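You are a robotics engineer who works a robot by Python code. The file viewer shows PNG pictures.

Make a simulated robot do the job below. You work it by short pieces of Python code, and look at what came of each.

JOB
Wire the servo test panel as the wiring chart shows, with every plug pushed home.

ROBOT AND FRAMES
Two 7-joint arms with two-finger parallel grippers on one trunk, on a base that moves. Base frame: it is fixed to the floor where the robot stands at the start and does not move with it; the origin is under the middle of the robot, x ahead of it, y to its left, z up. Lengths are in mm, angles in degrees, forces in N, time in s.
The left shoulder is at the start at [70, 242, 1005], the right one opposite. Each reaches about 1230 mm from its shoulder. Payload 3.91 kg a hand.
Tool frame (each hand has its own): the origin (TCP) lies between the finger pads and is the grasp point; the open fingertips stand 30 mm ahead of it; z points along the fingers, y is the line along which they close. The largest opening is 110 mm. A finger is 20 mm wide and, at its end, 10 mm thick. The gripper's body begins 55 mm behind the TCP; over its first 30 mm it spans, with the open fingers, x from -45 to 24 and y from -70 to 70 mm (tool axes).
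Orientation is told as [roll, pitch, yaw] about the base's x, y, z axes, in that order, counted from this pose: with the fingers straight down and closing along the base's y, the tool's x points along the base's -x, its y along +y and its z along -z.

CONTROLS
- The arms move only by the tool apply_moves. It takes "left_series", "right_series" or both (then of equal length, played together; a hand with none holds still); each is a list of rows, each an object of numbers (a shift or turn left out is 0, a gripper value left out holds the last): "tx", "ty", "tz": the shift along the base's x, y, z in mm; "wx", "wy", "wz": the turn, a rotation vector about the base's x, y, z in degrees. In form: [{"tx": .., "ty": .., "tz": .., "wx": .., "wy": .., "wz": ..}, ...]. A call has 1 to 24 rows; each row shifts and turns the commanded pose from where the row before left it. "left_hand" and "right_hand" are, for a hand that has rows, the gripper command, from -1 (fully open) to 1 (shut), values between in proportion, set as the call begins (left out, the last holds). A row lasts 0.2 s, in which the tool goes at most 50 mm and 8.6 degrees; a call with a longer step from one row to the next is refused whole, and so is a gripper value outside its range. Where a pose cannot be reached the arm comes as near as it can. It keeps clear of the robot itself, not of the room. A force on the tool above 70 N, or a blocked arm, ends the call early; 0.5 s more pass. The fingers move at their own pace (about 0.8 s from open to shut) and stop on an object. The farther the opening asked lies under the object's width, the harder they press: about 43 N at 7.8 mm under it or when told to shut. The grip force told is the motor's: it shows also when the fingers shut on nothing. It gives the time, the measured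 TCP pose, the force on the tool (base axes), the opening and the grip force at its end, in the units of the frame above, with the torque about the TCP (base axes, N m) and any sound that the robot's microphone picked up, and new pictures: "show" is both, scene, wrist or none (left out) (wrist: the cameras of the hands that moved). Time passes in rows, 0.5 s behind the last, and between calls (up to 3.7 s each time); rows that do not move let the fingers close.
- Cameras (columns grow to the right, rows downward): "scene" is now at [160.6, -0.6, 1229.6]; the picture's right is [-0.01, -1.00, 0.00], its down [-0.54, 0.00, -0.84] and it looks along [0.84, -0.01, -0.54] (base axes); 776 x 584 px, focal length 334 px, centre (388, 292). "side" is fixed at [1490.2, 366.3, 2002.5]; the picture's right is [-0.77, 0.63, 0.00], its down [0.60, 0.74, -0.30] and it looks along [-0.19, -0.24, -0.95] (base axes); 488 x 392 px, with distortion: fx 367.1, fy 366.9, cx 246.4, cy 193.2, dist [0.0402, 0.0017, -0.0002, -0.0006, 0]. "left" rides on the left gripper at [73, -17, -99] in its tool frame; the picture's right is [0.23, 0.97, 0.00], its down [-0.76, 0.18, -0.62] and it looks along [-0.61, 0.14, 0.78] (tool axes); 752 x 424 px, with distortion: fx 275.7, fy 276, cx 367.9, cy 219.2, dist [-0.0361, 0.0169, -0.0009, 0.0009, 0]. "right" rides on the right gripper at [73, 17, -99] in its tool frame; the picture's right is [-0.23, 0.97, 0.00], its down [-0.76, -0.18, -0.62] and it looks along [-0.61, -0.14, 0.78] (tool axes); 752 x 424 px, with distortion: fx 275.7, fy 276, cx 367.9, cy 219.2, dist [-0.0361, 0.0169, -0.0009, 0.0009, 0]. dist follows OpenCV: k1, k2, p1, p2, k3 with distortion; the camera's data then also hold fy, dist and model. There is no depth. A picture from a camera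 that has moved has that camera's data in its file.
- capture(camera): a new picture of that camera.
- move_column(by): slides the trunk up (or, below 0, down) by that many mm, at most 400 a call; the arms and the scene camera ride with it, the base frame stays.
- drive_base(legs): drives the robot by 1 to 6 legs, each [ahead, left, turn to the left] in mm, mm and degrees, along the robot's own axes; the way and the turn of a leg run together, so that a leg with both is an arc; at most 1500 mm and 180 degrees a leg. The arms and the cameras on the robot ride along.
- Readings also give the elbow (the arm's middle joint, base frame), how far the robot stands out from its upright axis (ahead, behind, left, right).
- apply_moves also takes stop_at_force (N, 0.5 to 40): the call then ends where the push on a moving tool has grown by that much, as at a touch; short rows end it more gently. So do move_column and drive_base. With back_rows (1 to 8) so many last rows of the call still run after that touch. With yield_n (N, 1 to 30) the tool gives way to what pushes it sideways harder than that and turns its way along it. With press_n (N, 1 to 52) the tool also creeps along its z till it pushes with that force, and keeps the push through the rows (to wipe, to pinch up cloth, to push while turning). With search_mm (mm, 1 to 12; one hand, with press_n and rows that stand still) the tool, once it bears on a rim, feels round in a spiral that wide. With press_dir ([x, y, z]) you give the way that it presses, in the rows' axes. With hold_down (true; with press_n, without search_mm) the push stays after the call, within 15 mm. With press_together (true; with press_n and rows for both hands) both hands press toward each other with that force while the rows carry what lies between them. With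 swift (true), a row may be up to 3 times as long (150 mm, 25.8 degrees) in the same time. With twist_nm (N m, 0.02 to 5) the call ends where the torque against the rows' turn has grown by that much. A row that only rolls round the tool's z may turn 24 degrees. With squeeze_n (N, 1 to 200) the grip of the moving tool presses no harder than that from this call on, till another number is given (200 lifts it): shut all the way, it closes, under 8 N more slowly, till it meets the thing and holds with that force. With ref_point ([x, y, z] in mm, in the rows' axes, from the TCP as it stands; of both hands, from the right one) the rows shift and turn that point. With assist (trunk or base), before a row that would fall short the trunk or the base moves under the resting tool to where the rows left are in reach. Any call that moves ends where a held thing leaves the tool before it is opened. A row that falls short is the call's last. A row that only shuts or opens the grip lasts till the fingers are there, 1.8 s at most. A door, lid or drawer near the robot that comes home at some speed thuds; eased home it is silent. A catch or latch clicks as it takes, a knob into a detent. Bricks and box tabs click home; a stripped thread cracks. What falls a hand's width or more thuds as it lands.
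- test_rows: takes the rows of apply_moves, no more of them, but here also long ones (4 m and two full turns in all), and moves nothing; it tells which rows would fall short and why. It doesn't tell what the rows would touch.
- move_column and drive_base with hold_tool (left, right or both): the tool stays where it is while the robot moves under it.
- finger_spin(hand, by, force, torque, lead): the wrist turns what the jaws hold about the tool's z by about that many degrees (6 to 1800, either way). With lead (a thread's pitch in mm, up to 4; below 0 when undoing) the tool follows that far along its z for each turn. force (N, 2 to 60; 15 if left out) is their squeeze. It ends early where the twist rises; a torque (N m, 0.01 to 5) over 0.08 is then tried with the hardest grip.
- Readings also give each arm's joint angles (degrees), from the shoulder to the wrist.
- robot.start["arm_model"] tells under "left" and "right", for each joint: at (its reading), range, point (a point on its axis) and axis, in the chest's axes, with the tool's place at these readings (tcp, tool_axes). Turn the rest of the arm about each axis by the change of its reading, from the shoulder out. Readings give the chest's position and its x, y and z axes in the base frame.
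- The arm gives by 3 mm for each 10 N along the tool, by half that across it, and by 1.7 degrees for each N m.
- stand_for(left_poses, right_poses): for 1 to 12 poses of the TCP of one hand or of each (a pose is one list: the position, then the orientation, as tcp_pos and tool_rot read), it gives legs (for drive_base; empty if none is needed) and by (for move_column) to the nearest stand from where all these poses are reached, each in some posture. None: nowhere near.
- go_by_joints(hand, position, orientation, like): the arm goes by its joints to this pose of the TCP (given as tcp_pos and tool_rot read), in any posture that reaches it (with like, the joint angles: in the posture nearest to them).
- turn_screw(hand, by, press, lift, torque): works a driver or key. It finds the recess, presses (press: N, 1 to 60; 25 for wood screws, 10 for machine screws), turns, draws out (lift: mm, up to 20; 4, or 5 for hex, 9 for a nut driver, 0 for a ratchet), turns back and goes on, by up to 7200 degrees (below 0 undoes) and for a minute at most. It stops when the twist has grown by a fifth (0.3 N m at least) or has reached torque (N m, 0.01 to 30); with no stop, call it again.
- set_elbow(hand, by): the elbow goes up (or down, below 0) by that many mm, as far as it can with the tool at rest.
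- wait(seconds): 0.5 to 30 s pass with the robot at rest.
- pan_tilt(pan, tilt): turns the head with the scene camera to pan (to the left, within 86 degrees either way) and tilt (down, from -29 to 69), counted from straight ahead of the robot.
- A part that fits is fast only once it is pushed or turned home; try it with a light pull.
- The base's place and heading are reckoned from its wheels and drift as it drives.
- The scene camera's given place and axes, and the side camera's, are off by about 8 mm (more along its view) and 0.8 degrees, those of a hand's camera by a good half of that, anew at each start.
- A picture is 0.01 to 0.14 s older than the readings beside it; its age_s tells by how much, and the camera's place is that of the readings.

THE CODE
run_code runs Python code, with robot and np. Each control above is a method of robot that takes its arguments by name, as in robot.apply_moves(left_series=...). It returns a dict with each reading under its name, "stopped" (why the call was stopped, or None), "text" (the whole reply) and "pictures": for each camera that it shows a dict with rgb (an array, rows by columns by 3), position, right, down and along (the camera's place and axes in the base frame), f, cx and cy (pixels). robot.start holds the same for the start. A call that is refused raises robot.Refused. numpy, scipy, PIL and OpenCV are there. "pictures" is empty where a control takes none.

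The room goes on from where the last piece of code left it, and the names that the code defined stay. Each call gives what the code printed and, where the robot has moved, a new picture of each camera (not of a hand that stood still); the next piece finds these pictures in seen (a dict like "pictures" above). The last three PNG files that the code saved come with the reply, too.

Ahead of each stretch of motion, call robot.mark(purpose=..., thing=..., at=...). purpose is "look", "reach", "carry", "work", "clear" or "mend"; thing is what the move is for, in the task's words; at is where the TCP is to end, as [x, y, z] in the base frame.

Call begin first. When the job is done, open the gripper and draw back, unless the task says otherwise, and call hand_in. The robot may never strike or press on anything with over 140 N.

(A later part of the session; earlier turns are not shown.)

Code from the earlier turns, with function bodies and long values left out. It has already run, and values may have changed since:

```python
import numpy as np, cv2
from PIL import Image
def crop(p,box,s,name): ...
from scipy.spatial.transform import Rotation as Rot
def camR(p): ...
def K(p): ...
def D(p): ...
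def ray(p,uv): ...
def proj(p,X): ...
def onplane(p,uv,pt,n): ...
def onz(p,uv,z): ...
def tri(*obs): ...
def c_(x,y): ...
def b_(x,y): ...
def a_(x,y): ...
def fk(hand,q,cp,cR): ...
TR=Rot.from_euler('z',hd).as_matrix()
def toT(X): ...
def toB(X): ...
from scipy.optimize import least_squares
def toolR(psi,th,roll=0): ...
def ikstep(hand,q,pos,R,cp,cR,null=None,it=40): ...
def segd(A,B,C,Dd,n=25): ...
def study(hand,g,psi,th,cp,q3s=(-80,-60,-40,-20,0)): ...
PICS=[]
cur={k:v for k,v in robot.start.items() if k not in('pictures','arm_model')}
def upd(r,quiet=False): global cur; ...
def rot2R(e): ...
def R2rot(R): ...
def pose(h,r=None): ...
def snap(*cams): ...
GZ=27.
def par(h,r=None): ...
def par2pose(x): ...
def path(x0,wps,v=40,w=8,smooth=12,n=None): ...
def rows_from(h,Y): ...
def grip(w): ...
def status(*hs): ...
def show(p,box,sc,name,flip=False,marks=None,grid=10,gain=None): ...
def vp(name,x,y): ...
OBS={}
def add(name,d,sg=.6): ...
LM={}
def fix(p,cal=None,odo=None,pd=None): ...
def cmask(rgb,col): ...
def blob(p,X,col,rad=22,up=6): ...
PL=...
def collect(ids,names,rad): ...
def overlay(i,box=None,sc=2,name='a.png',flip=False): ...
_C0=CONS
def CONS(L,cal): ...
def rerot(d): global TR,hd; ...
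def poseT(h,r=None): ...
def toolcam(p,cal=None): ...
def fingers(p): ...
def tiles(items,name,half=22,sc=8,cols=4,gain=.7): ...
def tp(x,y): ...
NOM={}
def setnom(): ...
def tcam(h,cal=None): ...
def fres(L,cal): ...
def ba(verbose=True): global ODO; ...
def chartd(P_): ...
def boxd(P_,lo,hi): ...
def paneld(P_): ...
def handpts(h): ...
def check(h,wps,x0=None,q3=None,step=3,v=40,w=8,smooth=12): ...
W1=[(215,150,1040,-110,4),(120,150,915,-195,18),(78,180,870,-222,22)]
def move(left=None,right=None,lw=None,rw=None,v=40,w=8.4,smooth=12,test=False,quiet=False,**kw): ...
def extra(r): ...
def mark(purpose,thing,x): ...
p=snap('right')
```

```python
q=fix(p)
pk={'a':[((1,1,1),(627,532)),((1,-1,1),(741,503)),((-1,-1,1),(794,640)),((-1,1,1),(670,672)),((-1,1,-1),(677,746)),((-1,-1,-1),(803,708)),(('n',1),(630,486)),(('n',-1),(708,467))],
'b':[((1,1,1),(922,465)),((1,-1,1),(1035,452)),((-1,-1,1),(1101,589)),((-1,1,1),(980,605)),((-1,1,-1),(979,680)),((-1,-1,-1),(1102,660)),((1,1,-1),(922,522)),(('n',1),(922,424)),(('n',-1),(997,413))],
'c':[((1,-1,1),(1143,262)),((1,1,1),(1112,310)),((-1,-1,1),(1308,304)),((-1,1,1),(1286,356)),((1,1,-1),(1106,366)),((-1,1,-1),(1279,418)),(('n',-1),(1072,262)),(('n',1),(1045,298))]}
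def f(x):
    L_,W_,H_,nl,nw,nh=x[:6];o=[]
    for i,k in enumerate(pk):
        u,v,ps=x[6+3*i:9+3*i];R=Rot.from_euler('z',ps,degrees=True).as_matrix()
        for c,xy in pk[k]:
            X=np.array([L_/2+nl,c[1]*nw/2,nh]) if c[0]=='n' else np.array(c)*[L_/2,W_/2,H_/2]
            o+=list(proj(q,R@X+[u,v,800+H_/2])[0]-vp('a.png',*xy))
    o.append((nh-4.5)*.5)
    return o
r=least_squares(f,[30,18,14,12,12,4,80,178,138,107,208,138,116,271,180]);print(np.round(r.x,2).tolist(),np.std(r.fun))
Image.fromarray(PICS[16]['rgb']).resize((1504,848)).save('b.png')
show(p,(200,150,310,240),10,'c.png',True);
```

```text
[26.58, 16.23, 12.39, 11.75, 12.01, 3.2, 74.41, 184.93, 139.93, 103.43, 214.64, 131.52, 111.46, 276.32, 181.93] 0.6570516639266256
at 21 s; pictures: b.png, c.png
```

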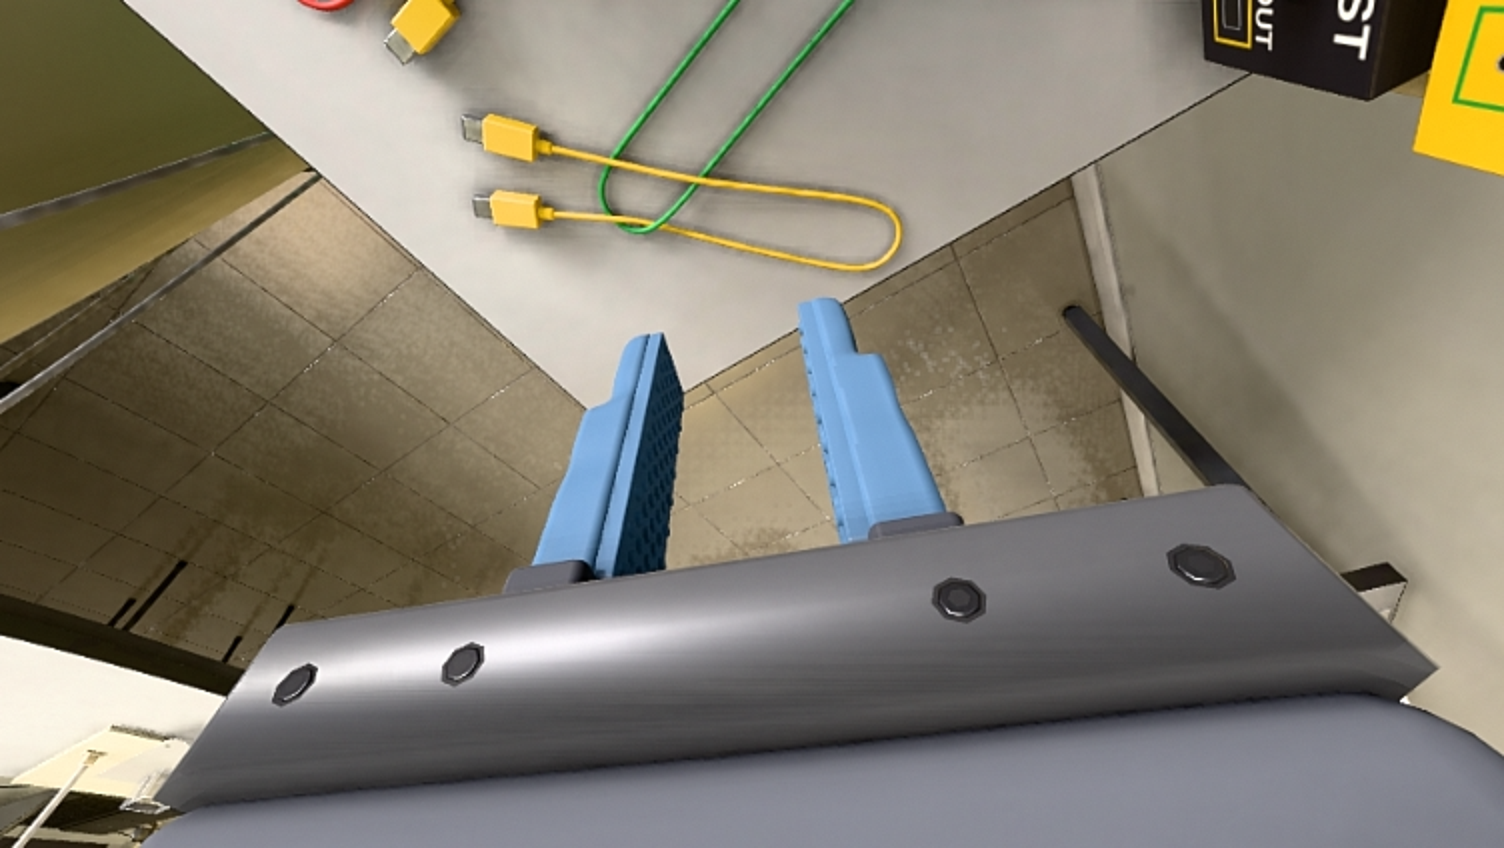

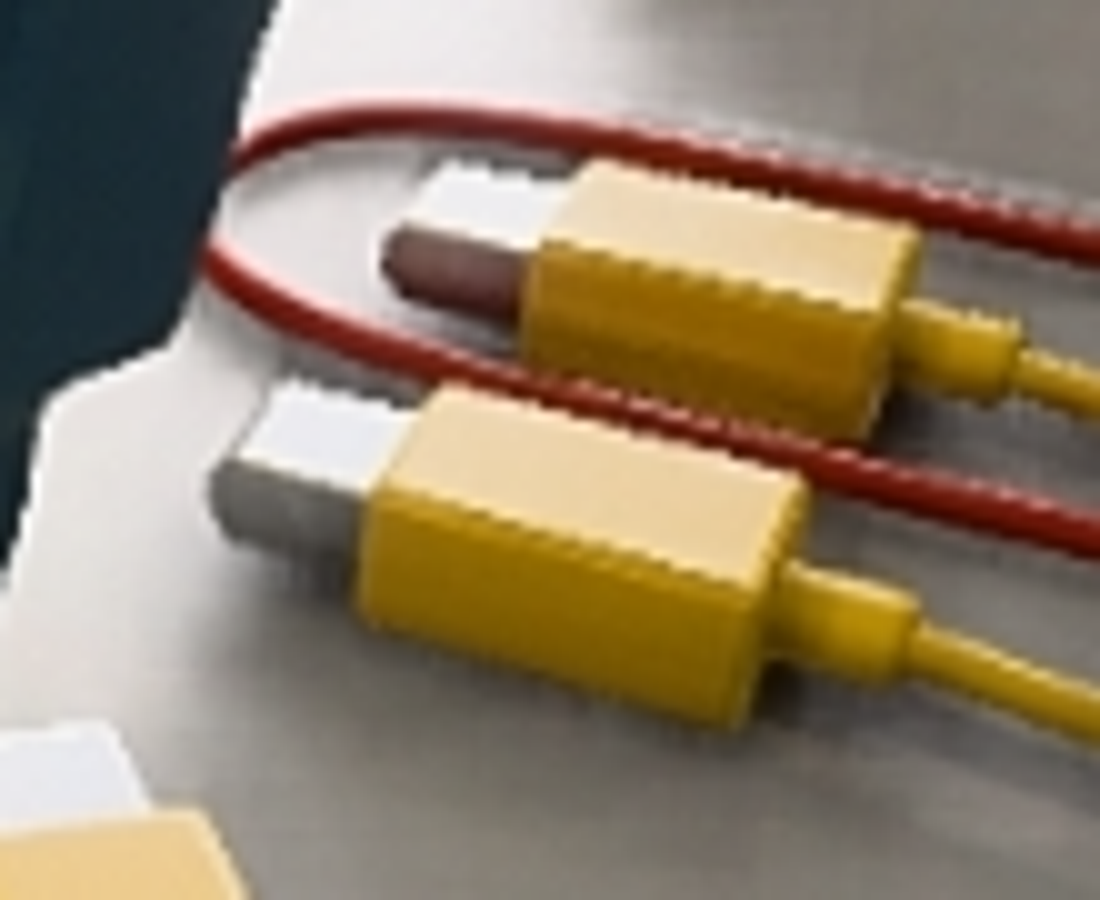

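```python
def boxp(x0,x1,w,h,c=.6): return np.array([(x+dx*-np.sign(x-(x0+x1)/2),sy*(w/2-dy),sz*(h/2-dz)) for x in(x0,x1) for sy in(1,-1) for sz in(1,-1) for dx,dy,dz in((0,c,c),(c,0,c),(c,c,0))])
def cylp(x0,x1,r,r1=None): 
    a=np.linspace(0,2*np.pi,20,endpoint=False);return np.array([(x,rr*np.cos(t),rr*np.sin(t)) for x,rr in((x0,r),(x1,r if r1 is None else r1)) for t in a])
DIM={'Y':dict(L=26,W=16,H=12.4,nl=12,nw=11.7,nh=8,rl=9,rr=3.1),'B':dict(L=22,W=16,H=8,nl=10,nw=12,nh=4.5,rl=9,rr=3.1),
     'R':dict(L=24,W=11,H=11,nl=9,nw=5.5,nh=5.5,rl=9,rr=3.1),'G':dict(L=24,W=11,H=11,nl=12,nw=3.5,nh=3.5,rl=9,rr=3.1)}
def parts(col,d=None):
    d=d or DIM[col];L=d['L']
    if col in'YB': b=boxp(-L/2,L/2,d['W'],d['H']);n=boxp(L/2,L/2+d['nl'],d['nw'],d['nh'],.2)
    else: b=cylp(-L/2,L/2,d['W']/2);n=cylp(L/2,L/2+d['nl'],d['nw']/2)
    return b,cylp(-L/2-d['rl'],-L/2,d['rr']),cylp(-L/2-d['rl']-12,-L/2,1.7),n
def plugR(x): return Rot.from_euler('ZYX',[x[3],-x[4],x[5]],degrees=True).as_matrix()  # heading, nose up, roll
def render(q,ptsl,x0,y0,shape,ss=4):
    m=np.zeros((shape[0]*ss,shape[1]*ss),np.uint8)
    for X in ptsl:
        uv=(proj(q,X)-[x0,y0]+.5)*ss-.5;hull=cv2.convexHull(np.round(uv*16).astype(np.int32))
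        cv2.fillConvexPoly(m,hull,255,cv2.LINE_AA,4)
    m=cv2.erode(m,np.array([[0,1,0],[1,1,1],[0,1,0]],np.uint8))
    return cv2.resize(m.astype(np.float32)/255,shape[::-1],interpolation=cv2.INTER_AREA)
def fingerparts(h,w):
    o=[]
    for s_ in(1,-1):
        o.append(np.array([(x,s_*(w/2+.6+y),z) for x in(-10,10) for y in(0,10) for z in(0,30)]));o.append(np.array([(x,s_*(w/2+.6+y),z) for x in(-10.5,10.5) for y in(0,15) for z in(-55,7)]))
    return o
SAT={'Y':(.07,.30),'R':(.05,.35),'G':(.04,.25),'B':(.08,.38)}
def fitplug(qs,col,x,free=(0,1,3),occ=None,dims=(),pri=None,coarse=True):
    """qs: calibrated cameras; x: u,v,z,psi,pitch,roll"""
    x=np.array(list(x)+[0]*(6-len(x)),float);d=dict(DIM[col]);free=list(free);xi=x.copy()
    def pl(x,d): R=plugR(x);return [a@R.T+x[:3] for a in parts(col,d)[:3]]
    for bl in((4.,1.5,0) if coarse else (1.,0)):
        win=[]
        for j,q in enumerate(qs):
            sc=q['f']/((x[:3]-q['position'])@q['along']);uv=proj(q,np.vstack(pl(x,d)[:2]));mg=int((3+2*bl)*sc)+3;H,W=q['rgb'].shape[:2]
            x0,y0=np.maximum(0,uv.min(0).astype(int)-mg);x1,y1=np.minimum([W,H],uv.max(0).astype(int)+mg+1)
            m=np.clip((cmask(q['rgb'][y0:y1,x0:x1],col)-SAT[col][0])/(SAT[col][1]-SAT[col][0]),0,1).astype(np.float32)
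            wt=cv2.dilate((render(q,pl(x,d)[:2],x0,y0,m.shape)>.1).astype(np.uint8),cv2.getStructuringElement(cv2.MORPH_ELLIPSE,(2*mg-1,)*2)).astype(np.float32)
            if occ is not None and occ[j] is not None: wt*=cv2.dilate(render(q,occ[j],x0,y0,m.shape),np.ones((3,3)))<.05
            sg=max(bl*sc,.01);win.append((q,x0,y0,m,wt,sg))
        dn=list(dims) if bl==0 else []
        def res(z):
            xx=x.copy();xx[free]=z[:len(free)];dd=dict(d);dd.update(zip(dn,z[len(free):]));o=[]
            for q,x0,y0,m,wt,sg in win:
                e=(cv2.GaussianBlur(render(q,pl(xx,dd),x0,y0,m.shape),(0,0),.6)-m)*wt;o.append(cv2.GaussianBlur(e,(0,0),max(sg,.5)).ravel())
            if pri is not None:o.append((xx-xi)/np.array(pri))
            return np.concatenate(o)
        z=np.r_[x[free],[d[k] for k in dn]];h=np.array([.25 if i<3 else 1. for i in free]+[.3]*len(dn))
        for it in range(8):
            r0=res(z);J=np.array([(res(z+h[i]*np.eye(len(z))[i])-res(z-h[i]*np.eye(len(z))[i]))/2 for i in range(len(z))]).T
            A=J.T@J;s_=-np.linalg.solve(A+1e-3*np.trace(A)/len(z)*np.eye(len(z)),J.T@r0);s_*=min(1,12/abs(s_).max());z=z+s_*h
            if abs(s_).max()<.1:break
        x[free]=z[:len(free)];d.update(zip(dn,z[len(free):]))
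    return (x,{k:round(d[k],2) for k in dims}) if dims else x
def plugmarks(q,col,x,c=(255,0,255)):
    R=plugR(x);o=[];d=DIM[col]
    for a in parts(col):
        uv=proj(q,a@R.T+x[:3]).astype(np.float32);h=cv2.convexHull(uv)[:,0];o.append((np.vstack([h,h[:1]]),c,1))
    return o
PZ={}
q=fix(p)
for n,x in dict(Y1a=(74.4,184.9,806.2,140),Y1b=(103.4,214.6,806.2,131.5),Y2a=(111.5,276.3,806.2,182)).items():
    PZ[n],dd=fitplug([q],'Y',x,dims=('L','W','H','rl','rr'));print(n,PZ[n],dd)
show(p,(200,60,400,220),6.5,'a.png',True,marks=sum([plugmarks(q,'Y',x) for x in PZ.values()],[]));
```

```text
Y1a [ 75.6 182.3 806.2 139.7   0.    0. ] {'L': np.float64(26.97), 'W': np.float64(18.56), 'H': np.float64(18.84), 'rl': np.float64(10.32), 'rr': np.float64(4.68)}
Y1b [105.3 209.7 806.2 128.2   0.    0. ] {'L': np.float64(27.74), 'W': np.float64(17.37), 'H': np.float64(20.62), 'rl': np.float64(11.41), 'rr': np.float64(5.6)}
Y2a [112.3 277.1 806.2 178.8   0.    0. ] {'L': np.float64(29.85), 'W': np.float64(23.9), 'H': np.float64(12.68), 'rl': np.float64(8.08), 'rr': np.float64(4.62)}
at 21 s; pictures: a.png
```

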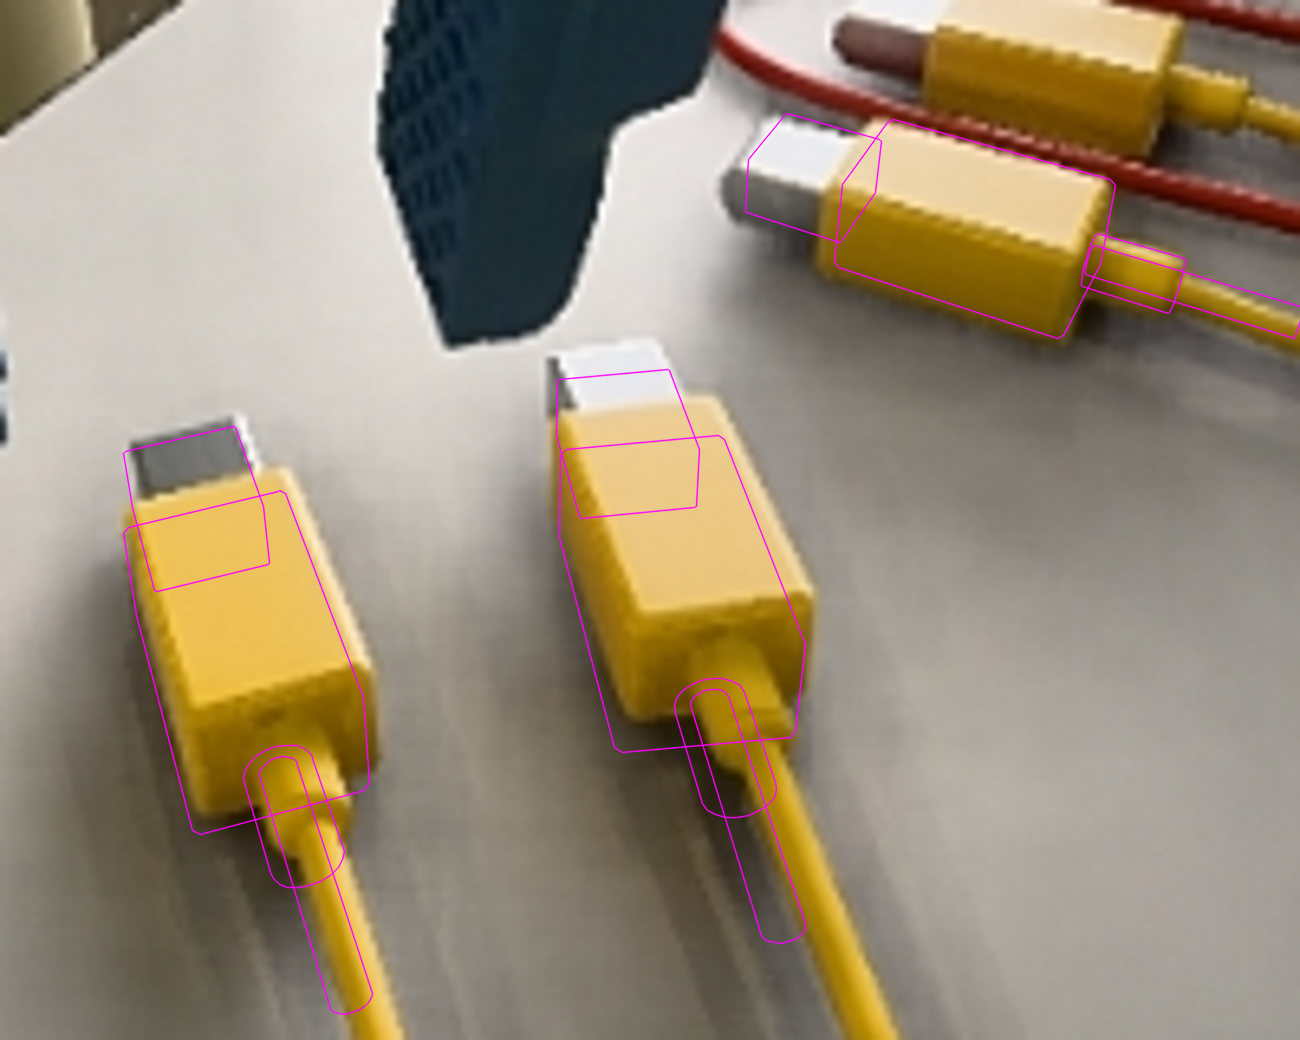

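```python
for xy in[(680,520),(620,640),(720,650),(590,720),(700,900),(1000,700),(200,600),(1000,190),(950,270),(830,950)]:
    u,v=vp('a.png',*xy);print(xy,p['rgb'][int(round(v)),int(round(u))])
def cscore(rgb,col):
    a=rgb.astype(np.float32);r,g,b=a[...,0],a[...,1],a[...,2]
    m={'Y':np.minimum(r,g*1.3)-b,'R':r-np.maximum(g,b),'G':g-np.maximum(r,b),'B':b-np.maximum(r,g)}[col]
    return m/(.35*a.max(-1)+150)
cmask0=cmask;cmask=cscore
SAT={'Y':(.2,.42),'R':(.12,.42),'G':(.06,.25),'B':(.1,.35)}
def render(q,ptsl,x0,y0,shape,ss=6):
    m=np.zeros((shape[0]*ss,shape[1]*ss),np.uint8)
    for X in ptsl:
        uv=(proj(q,X)-[x0,y0]+.5)*ss-.5;hull=cv2.convexHull(np.round(uv*16).astype(np.int32))
        cv2.fillConvexPoly(m,hull,255,cv2.LINE_8,4)
    return cv2.resize(m.astype(np.float32)/255,shape[::-1],interpolation=cv2.INTER_AREA)
for n,x in dict(Y1a=(74.4,184.9,806.2,140),Y1b=(103.4,214.6,806.2,131.5),Y2a=(111.5,276.3,806.2,182)).items():
    print(fitplug([q],'Y',x,dims=('L','W','H','rl','rr')));PZ[n]=fitplug([q],'Y',x);print(n,PZ[n])
show(p,(200,60,400,220),6.5,'a.png',True,marks=sum([plugmarks(q,'Y',x) for x in PZ.values()],[]));
```

```text
(680, 520) [235 199 131]
(620, 640) [151 111  11]
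(720, 650) [142 108   2]
(590, 720) [91 82 66]
(700, 900) [85 73 56]
(1000, 700) [173 168 158]
(200, 600) [237 193  86]
(1000, 190) [235 207 161]
(950, 270) [133  97   2]
(830, 950) [163 125   4]
(array([ 74.4, 184.4, 806.2, 140.7,   0. ,   0. ]), {'L': np.float64(27.97), 'W': np.float64(16.64), 'H': np.float64(11.83), 'rl': np.float64(7.63), 'rr': np.float64(3.79)})
Y1a [ 74.6 184.1 806.2 141.    0.    0. ]
(array([103.7, 213.3, 806.2, 132.1,   0. ,   0. ]), {'L': np.float64(26.86), 'W': np.float64(16.5), 'H': np.float64(12.14), 'rl': np.float64(8.08), 'rr': np.float64(3.72)})
Y1b [103.8 213.1 806.2 132.4   0.    0. ]
(array([111.9, 274.9, 806.2, 182.8,   0. ,   0. ]), {'L': np.float64(27.75), 'W': np.float64(20.52), 'H': np.float64(7.63), 'rl': np.float64(8.62), 'rr': np.float64(3.45)})
Y2a [112.1 275.3 806.2 181.3   0.    0. ]
at 21 s; pictures: a.png
```

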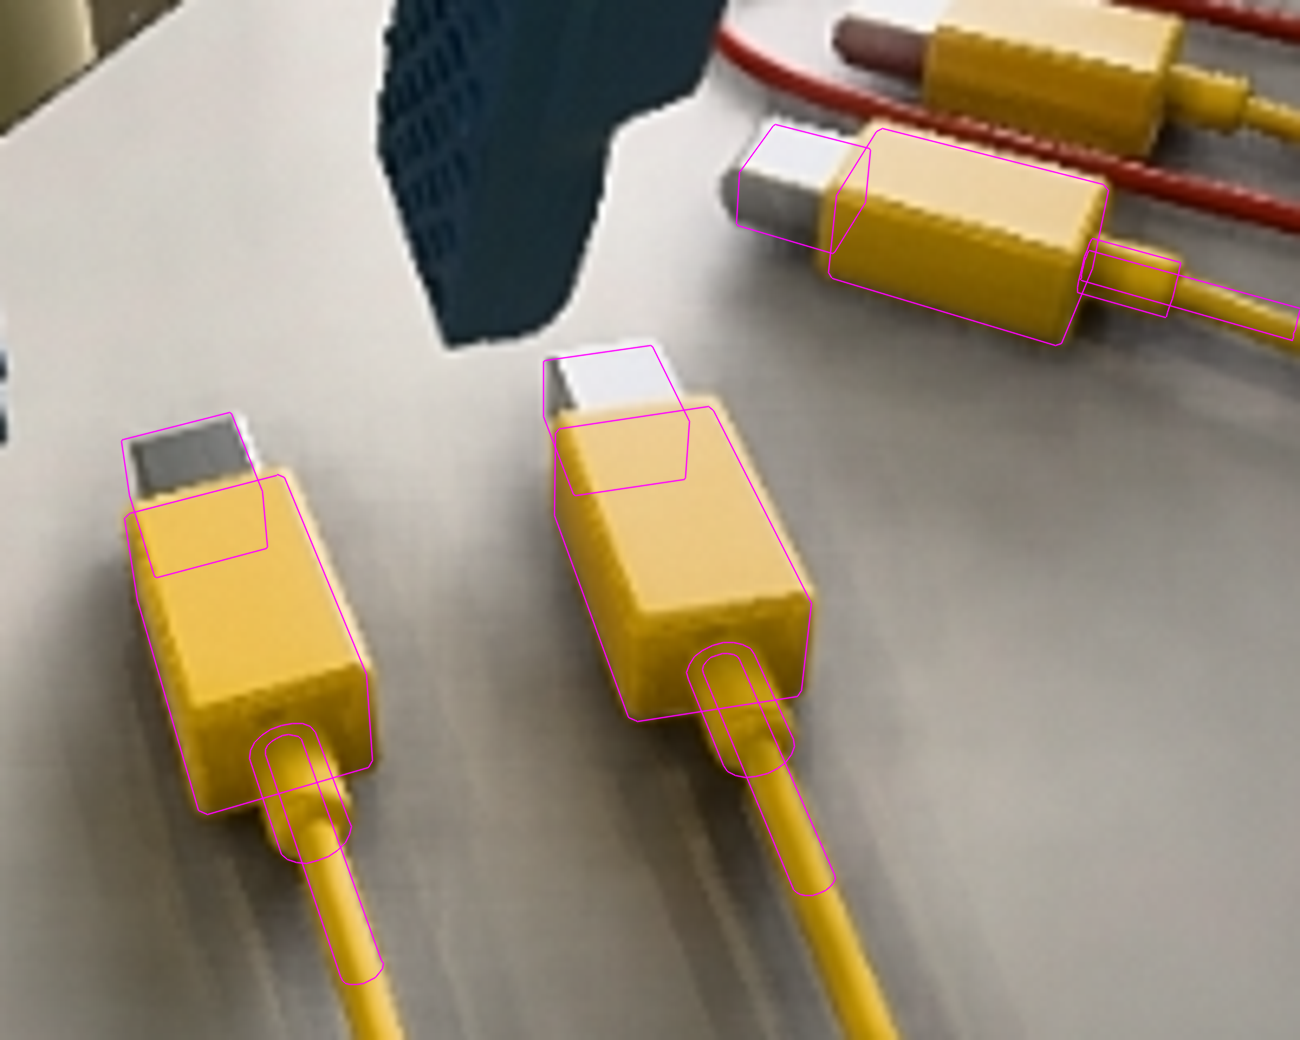

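```python
SAT['Y']=(.17,.36);DIM['Y'].update(L=27.3,W=16.2,H=12.2,rl=8,rr=3.5,nl=13)
HD={'Y1a':141,'Y1b':132,'Y2a':182,'Y2b':180,'Y3a':100,'Y3b':100,'Y4a':10,'Y4b':10,'Y5a':46,'Y5b':46,'Ba':-130,'Bb':-130,'G1a':10,'G1b':10,'R1a':0,'R1b':0,'G2a':0,'G2b':0,'R2a':98,'R2b':98}
for col,n,ids in(('G','G1b',[5,13,6,9]),('R','R1b',[2,13,5,6,9]),('B','Bb',[12,13])):
    print(col,fitplug([fix(PICS[i]) for i in ids],col,(*LM[n],HD[n]),free=(0,1,2,3),dims=('L','W','rl','rr')+(('H',) if col=='B' else ())))
```

```text
G (array([357.5, 211. , 805.7,  10.7,   0. ,   0. ]), {'L': np.float64(26.53), 'W': np.float64(13.88), 'rl': np.float64(10.81), 'rr': np.float64(4.12)})
R (array([311.4, 341.4, 805.5,  -0.1,   0. ,   0. ]), {'L': np.float64(26.13), 'W': np.float64(13.15), 'rl': np.float64(10.62), 'rr': np.float64(3.77)})
B (array([ 414.1,  768.1,  807. , -130. ,    0. ,    0. ]), {'L': np.float64(28.84), 'W': np.float64(17.41), 'rl': np.float64(3.64), 'rr': np.float64(3.37), 'H': np.float64(0.57)})
at 21 s; pictures: none, as the robot has not moved
```

```python
DIM['G'].update(L=25,W=12.5,H=12.5,rl=9,rr=3.5);DIM['R'].update(L=25,W=12.5,H=12.5,rl=9,rr=3.5);DIM['B'].update(L=24,W=16,H=8,rl=8,rr=3.3)
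def CONS(L,cal):
    o=list(_C0(L,cal))
    z=np.array([L[n][2]-DIM[n[0]]['H']/2 for n in PL]);o+=list((z-z.mean())/.4)
    return np.array(o)
keys=[k for k in OBS if k[1] in PL]+[(16,'Y1a'),(16,'Y1b'),(17,'Y1a'),(17,'Y1b'),(17,'Y2a')]
HH={}
for i,n in keys:
    qq=fix(PICS[i]);x0=PZ[n] if i==17 else np.r_[LM[n][:2]+2*np.array([np.cos(np.radians(HD[n])),np.sin(np.radians(HD[n]))]),800+DIM[n[0]]['H']/2,HD[n]]
    near=np.linalg.norm(qq['position']-LM[n])<560
    try:x=fitplug([qq],n[0],x0,free=(0,1,3) if near else (0,1))
    except Exception as e: print(i,n,e);OBS.pop((i,n),None);continue
    OBS[(i,n)]=(proj(qq,x[:3])[0],.6 if i<16 else 1.)
    if near:HH.setdefault(n,[]).append(round(x[3]))
print(HH)
ba()
for n in list(PL)+['WO','GI','BI','SW','MAIN']:print(n,LM[n])
print(tcam('left')['position'],tcam('right')['position'],NOM)
```

```text
{'Y2a': [182, 182], 'Y2b': [183], 'G1a': [11], 'G1b': [11], 'Y1a': [141, 138, 141], 'Y1b': [130, 131, 132]}
{'left': [-1.71, -2.73, 3.43, -0.63, -0.07, -0.04], 'right': [-2.41, -0.09, 5.98, -0.51, 0.55, -0.01], 'scene': [0.06, 3.16, 7.28, -0.21, 0.7, -0.12], 'side': [-4.05, 1.99, -8.29, -0.13, -0.07, 1.36]} [ 3.5  8.8 -1.2] [array([ 23.6,  25.4, -64.3]), array([46.3,  0. ,  0. ]), array([ 9.8,  0.9, 29.9])] finger rms 0.3729038568811693
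0 scene 6 rms 0.47 []
1 side 19 rms 0.24 []
2 left 4 rms 0.57 []
3 right 4 rms 0.33 []
4 scene 8 rms 0.21 []
5 left 9 rms 0.68 []
6 right 8 rms 0.35 []
9 left 8 rms 0.70 []
10 right 4 rms 0.39 []
11 scene 9 rms 0.29 []
12 left 22 rms 0.42 []
13 right 25 rms 0.49 []
15 scene 34 rms 0.24 []
16 right 2 rms 1.50 [('Y1b', 1.6)]
17 right 3 rms 1.01 [('Y2a', 1.6)]
R2a [579.4 469.5 807.7]
R2b [539.8 462.6 807.7]
Y3a [372.4 631.7 807.6]
Y3b [333.4 623.7 807.6]
Ba [444.1 743.  805.7]
Bb [413.  768.1 805.7]
Y5a [489.2 966.6 807.6]
Y5b [459.3 992.5 807.6]
Y4a [301.5 896.5 807.6]
Y4b [293.6 935.4 807.6]
G2a [ 288.  1045.6  807.7]
G2b [ 287.9 1085.4  807.7]
G1a [362.7 172.8 807.6]
G1b [356.  211.7 807.6]
R1a [309.3 302.6 807.5]
R1b [309.5 342.2 807.4]
Y1a [ 76.3 182.  807.9]
Y1b [104.8 211.2 807.8]
Y2a [113.7 273.9 807.5]
Y2b [113.9 313.5 807.7]
WO [425.7  68.4 858.8]
GI [425.6 235.1 858.8]
BI [425.5 610.6 858.8]
SW [425.7  64.3 969.1]
MAIN [425.4 622.8 969.1]
[ 73.6 -19.3 -94.3] [ 70.5  14.7 -94. ] {'left': (array([ 74. , -17.6, -98.7]), array([[ 0.2, -0.8, -0.6],
       [ 1. ,  0.2,  0.1],
       [-0. , -0.6,  0.8]]), array([0.6, 1. , 0.4]), 4), 'right': (array([ 73.6,  17.9, -98.8]), array([[-0.2, -0.8, -0.6],
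       [ 1. , -0.2, -0.1],
       [ 0. , -0.6,  0.8]]), array([1. , 0.8, 0.4]), 6)}
at 21 s; pictures: none, as the robot has not moved
```

```python
ZT=801.5
def hv(psi): return np.array([np.cos(np.radians(psi)),np.sin(np.radians(psi)),0])
q=fix(p);x=fitplug([q],'Y',(75,183,ZT+6.1,141));print(x)
g=x[:3]-4*hv(x[3]);psi=x[3]-360
Y=np.vstack([path(par('right'),[(g[0],g[1],ZT+11.5,psi,23)],v=14),[(g[0],g[1],ZT+11.5-.8*k,psi,23,0) for k in range(1,11)]])
rs=rows_from('right',Y)+[{'tz':0}]
mark('reach','yellow cable plug for GRIP IN',(g[0],g[1],ZT+7.7,psi,23))
r=upd(robot.apply_moves(right_series=rs[:-1],stop_at_force=2.5));status('right')
p=snap('right');print(p['id'])
show(p,(260,90,480,260),6,'a.png',True,marks=plugmarks(fix(p),'Y',x));
```

```text
[ 75.7 182.5 807.6 140.9   0.    0. ]
STOPPED: stopped in row 14 (right hand): the force on the tool changed by as much as was asked; the commanded pose now lies on the row's line, as far along as the tool got
t: 25.5
left_tcp_pos: [1356.4, 346.2, 1291.8]
left_tool_rot: [0.3, 0.1, -38.5]
left_ft_force: [0.6, -0.5, -0.6]
left_ft_torque: [0.01, 0.0, -0.04]
left_width: 35.8
left_finger_force: 0.1
left_joint angles: [93.2, 76.5, -79.0, 132.5, -80.2, 99.9, -123.1]
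left_elbow: [1359.5, 844.5, 1392.8]
right_tcp_pos: [771.0, -66.4, 831.3]
right_tool_rot: [0.0, -23.0, 101.2]
right_ft_force: [0.3, 0.0, -0.2]
right_ft_torque: [-0.02, 0.01, 0.03]
right_width: 32.2
right_finger_force: 0.2
right_joint angles: [47.6, 75.2, -97.7, 130.6, -108.1, 58.5, 94.7]
right_elbow: [389.0, -321.8, 1259.9]
right joints allow a turn about the tool's z of: [80.0, -270.0]
trunk travel left (down, up): [-824.0, 116.0]
robot x, y, heading: [706.1, 389.3, -38.3]
stands out: [598.0, 270.0, 845.0, 840.0]
chest position: [712.2, 387.5, 1378.3]
chest axes: [[0.7818, -0.6235, -0.0057], [0.6235, 0.7818, 0.0], [0.0044, -0.0035, 1.0]]
head pan, tilt: [0.0, 62.0]
stopped in row 14 (right hand): the force on the tool changed by as much as was asked; the commanded pose now lies on the row's line, as far along as the tool got
right t26 G [  77.6  180.3  806.4 -219.4   23.     0. ] F [ 0.2  0.2 -0.2] w 32.2 0.2 q [  48.   75.  -98.  131. -108.   58.   95.] elb [ -47. -266. 1260.]
18
at 26 s; pictures: scene, right, side, a.png
```

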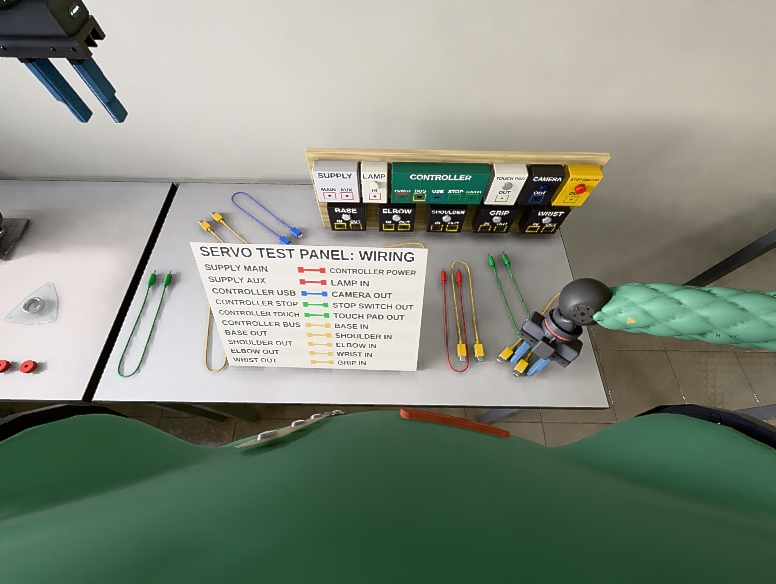

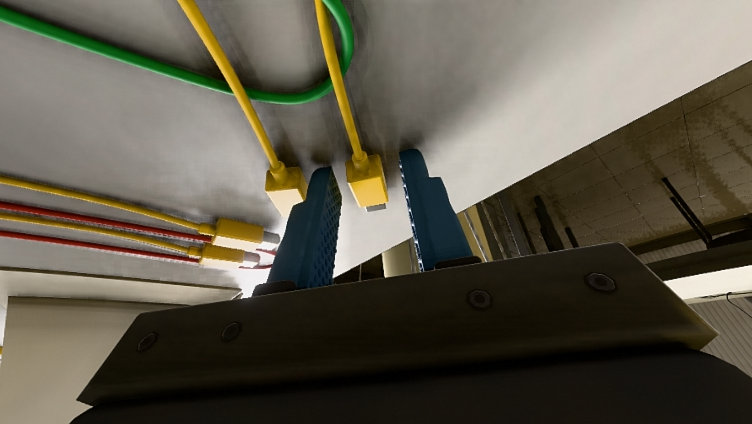

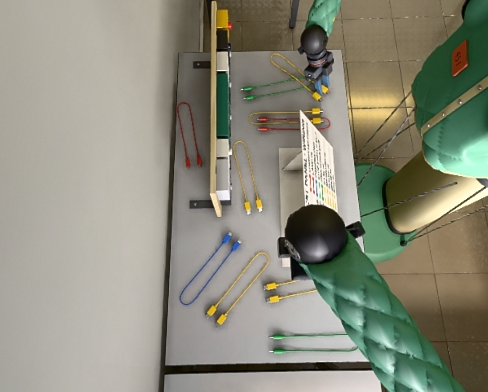

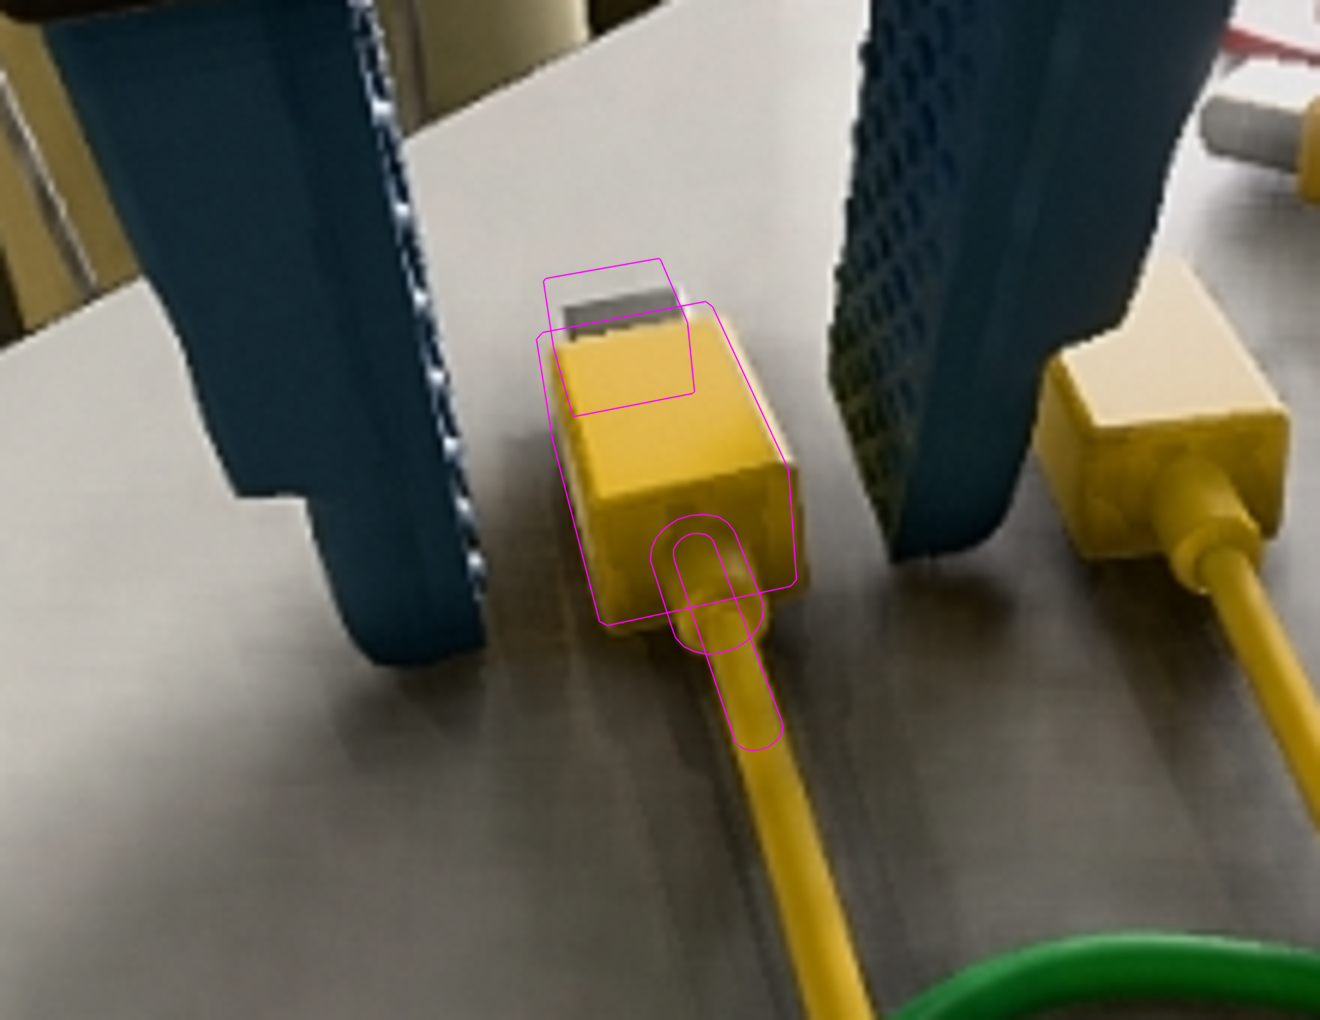

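```python
ZT=800.3
def occl(p):
    h=p['cam'];t,R=camtool(p);return [a@R.T+t for a in fingerparts(h,p['st'][h+'_width'])]
def camtool(p):
    q=fix(p);c=tcam(p['cam']);R=camR(q)@camR(c).T;return q['position']-R@c['position'],R
for i in(16,17,18): print(i,camtool(PICS[i])[0],poseT('right',PICS[i]['st'])[0])
for ids in([17,18],[18],[17],[3,16,17,18]):
    print(ids,fitplug([fix(PICS[i]) for i in ids],'Y',x,free=(0,1,2,3,4,5) if len(ids)>1 else (0,1,3,4,5),occ=[occl(PICS[i]) for i in ids]))
tiles([(PICS[i],proj(fix(PICS[i]),(LM['Y1a']+LM['Y1b'])/2)[0]) for i in(3,16,9,0,10,6)],'a.png',half=36,sc=7,cols=3,gain=1)
```

```text
16 [ 211.2  152.6 1066.3] [ 213.   152.8 1066.7]
17 [ 85.1 173.8 877.3] [ 86.5 173.3 877. ]
18 [ 85.7 174.1 830.9] [ 85.8 173.6 831.3]
[17, 18] [ 75.1 183.7 805.7 141.    1.8   4. ]
[18] [ 77.2 181.7 807.6 140.3  -1.8   0.5]
[17] [ 75.8 182.5 807.6 141.1   2.9   4.2]
[3, 16, 17, 18] [ 76.3 182.3 807.5 140.4  -1.3   1.7]
at 26 s; pictures: t.png, a.png
```

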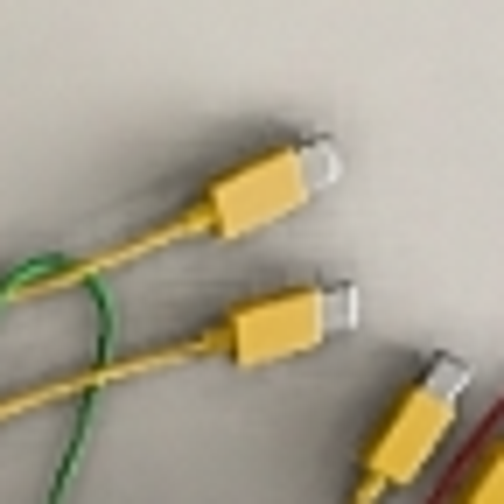

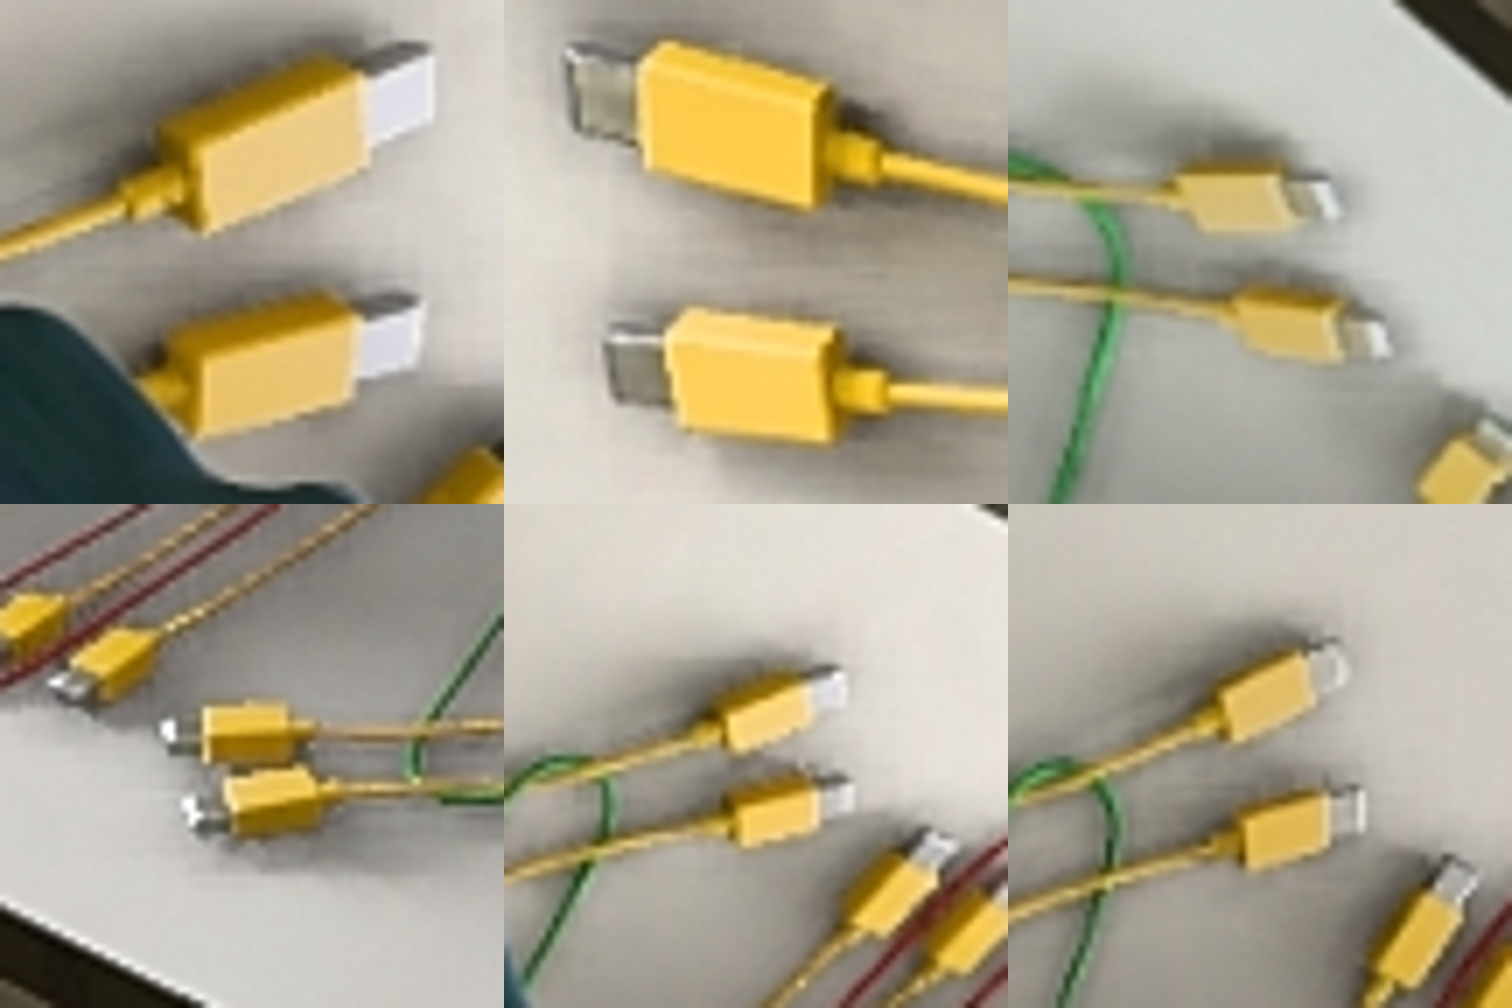

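```python
r=upd(robot.apply_moves(right_series=[{'tz':.6},{},{}],right_hand=1),True);extra(r);status('right')
p=snap('right');print(p['id'])
def tq(p):
    q=tcam(p['cam']);q['rgb']=p['rgb'];return q
def inhand(p,col,x0=None,th=23,free=(0,1,3),**kw):
    """plug pose in the 'level hand frame' (origin G, x along heading, z up at tilt th)"""
    h=p['cam'];c=tq(p);R=toolR(0,th);t=-GZ*R[:,2];Rc=R@camR(c)
    c.update(position=t+R@c['position'],right=Rc[:,0],down=Rc[:,1],along=Rc[:,2])
    oc=[a@R.T+t for a in fingerparts(h,p['st'][h+'_width']-1.5)]
    return fitplug([c],col,x0,free=free,occ=[oc],**kw),c
xh,c=inhand(p,'Y',(4,0,-1,0));print(xh);print(inhand(p,'Y',(4,0,-1,0),free=(0,1,2,3,4))[0],camtool(p)[0])
show(p,(280,110,460,240),7,'a.png',True,marks=plugmarks(c,'Y',xh));
```

```text
right t27 G [  77.5  180.4  806.6 -219.4   23.1   -0.1] F [0.1 0.8 0.8] w 15.6 42.9 q [  48.   75.  -98.  131. -108.   58.   95.] elb [ -47. -266. 1260.]
19
[ 3.9 -0.1 -1.   0.8  0.   0. ]
[-2.9  1.1  4.2  0.5 -3.8  0. ] [ 85.5 174.2 831. ]
at 27 s; pictures: scene, right, side, a.png
```

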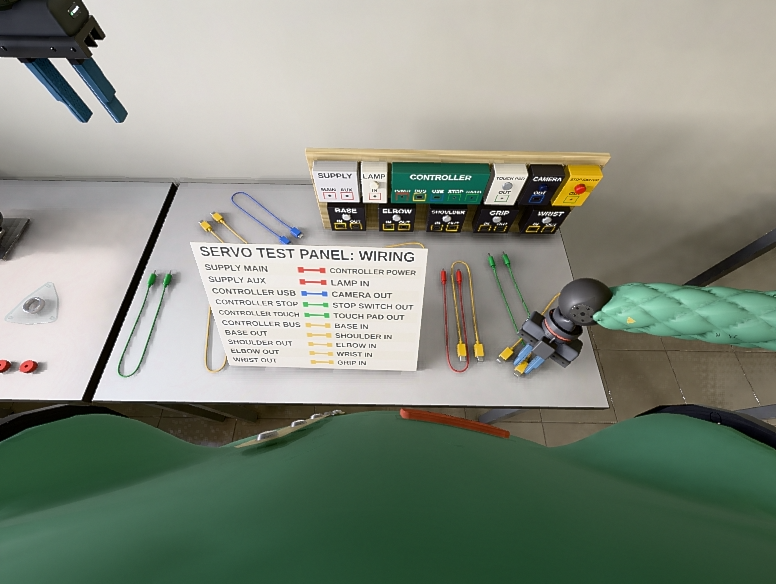

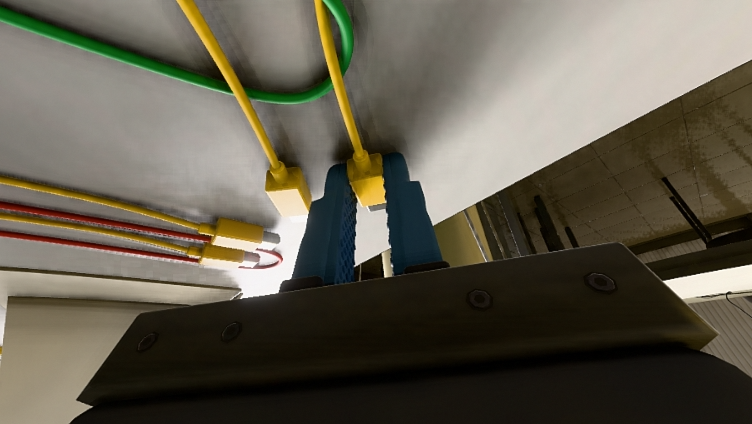

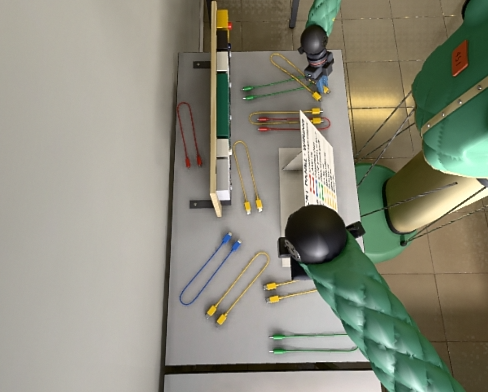

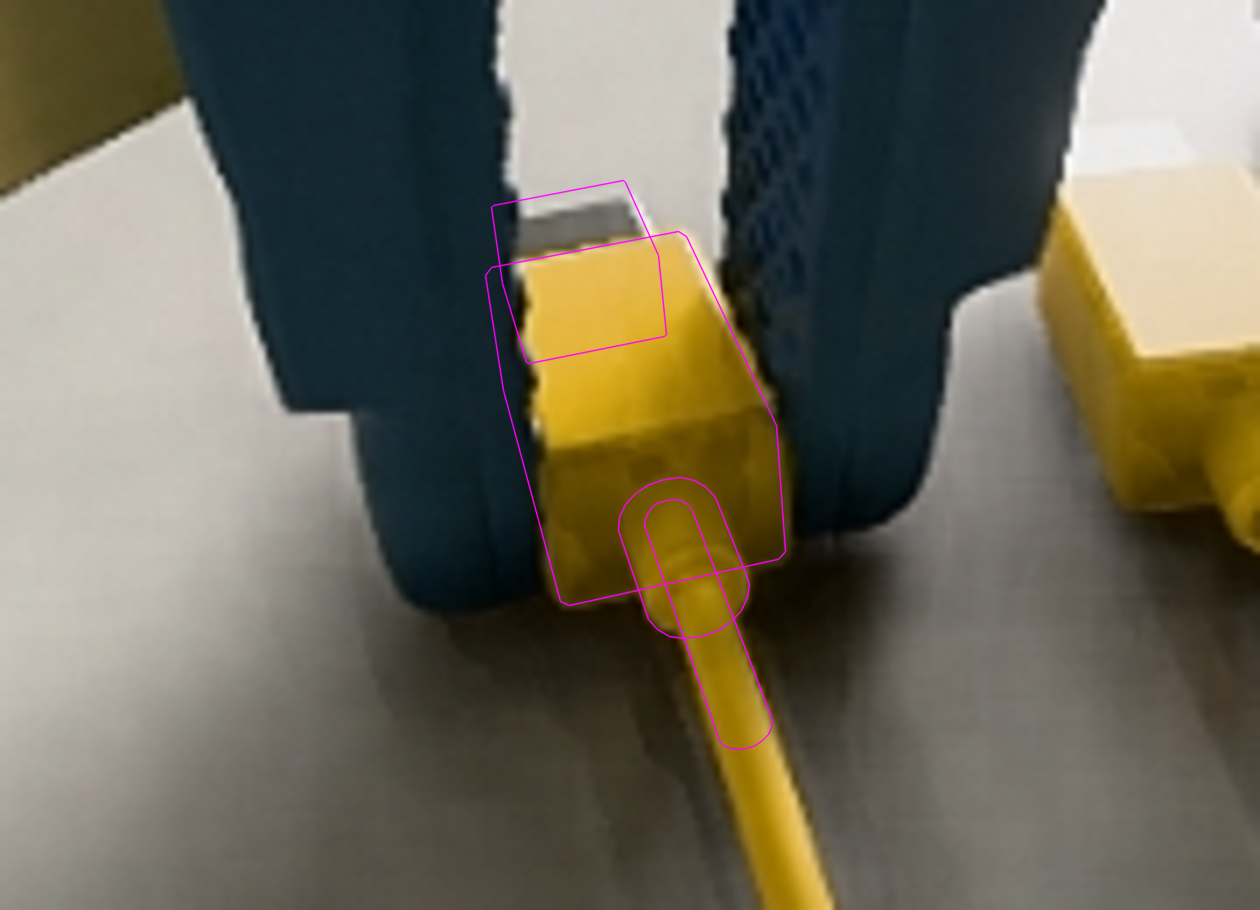

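```python
mark('carry','yellow cable plug to GRIP IN',(365,235,860,0,23))
W=[(75,181,835,-214,23),(72,120,855,-160,23),(140,70,860,-90,23)]
if move(right=W,test=True): move(right=W)
a=snap('scene','side','right');print([k['id'] for k in a])
show(a[0],(400,220,640,420),5,'a.png');show(a[1],(230,20,370,150),7,'b.png');
```

```text
17 every row is in reach
right t30 G [140.9  67.7 861.3 -90.   23.1   0. ] F [-0.4 -0.3 -0.4] w 15.6 42.2 q [  61.   75. -107.  137. -138.   89.  -16.] elb [ -27. -264. 1282.]
[20, 21, 22]
at 31 s; pictures: scene, right, side, a.png, b.png
```

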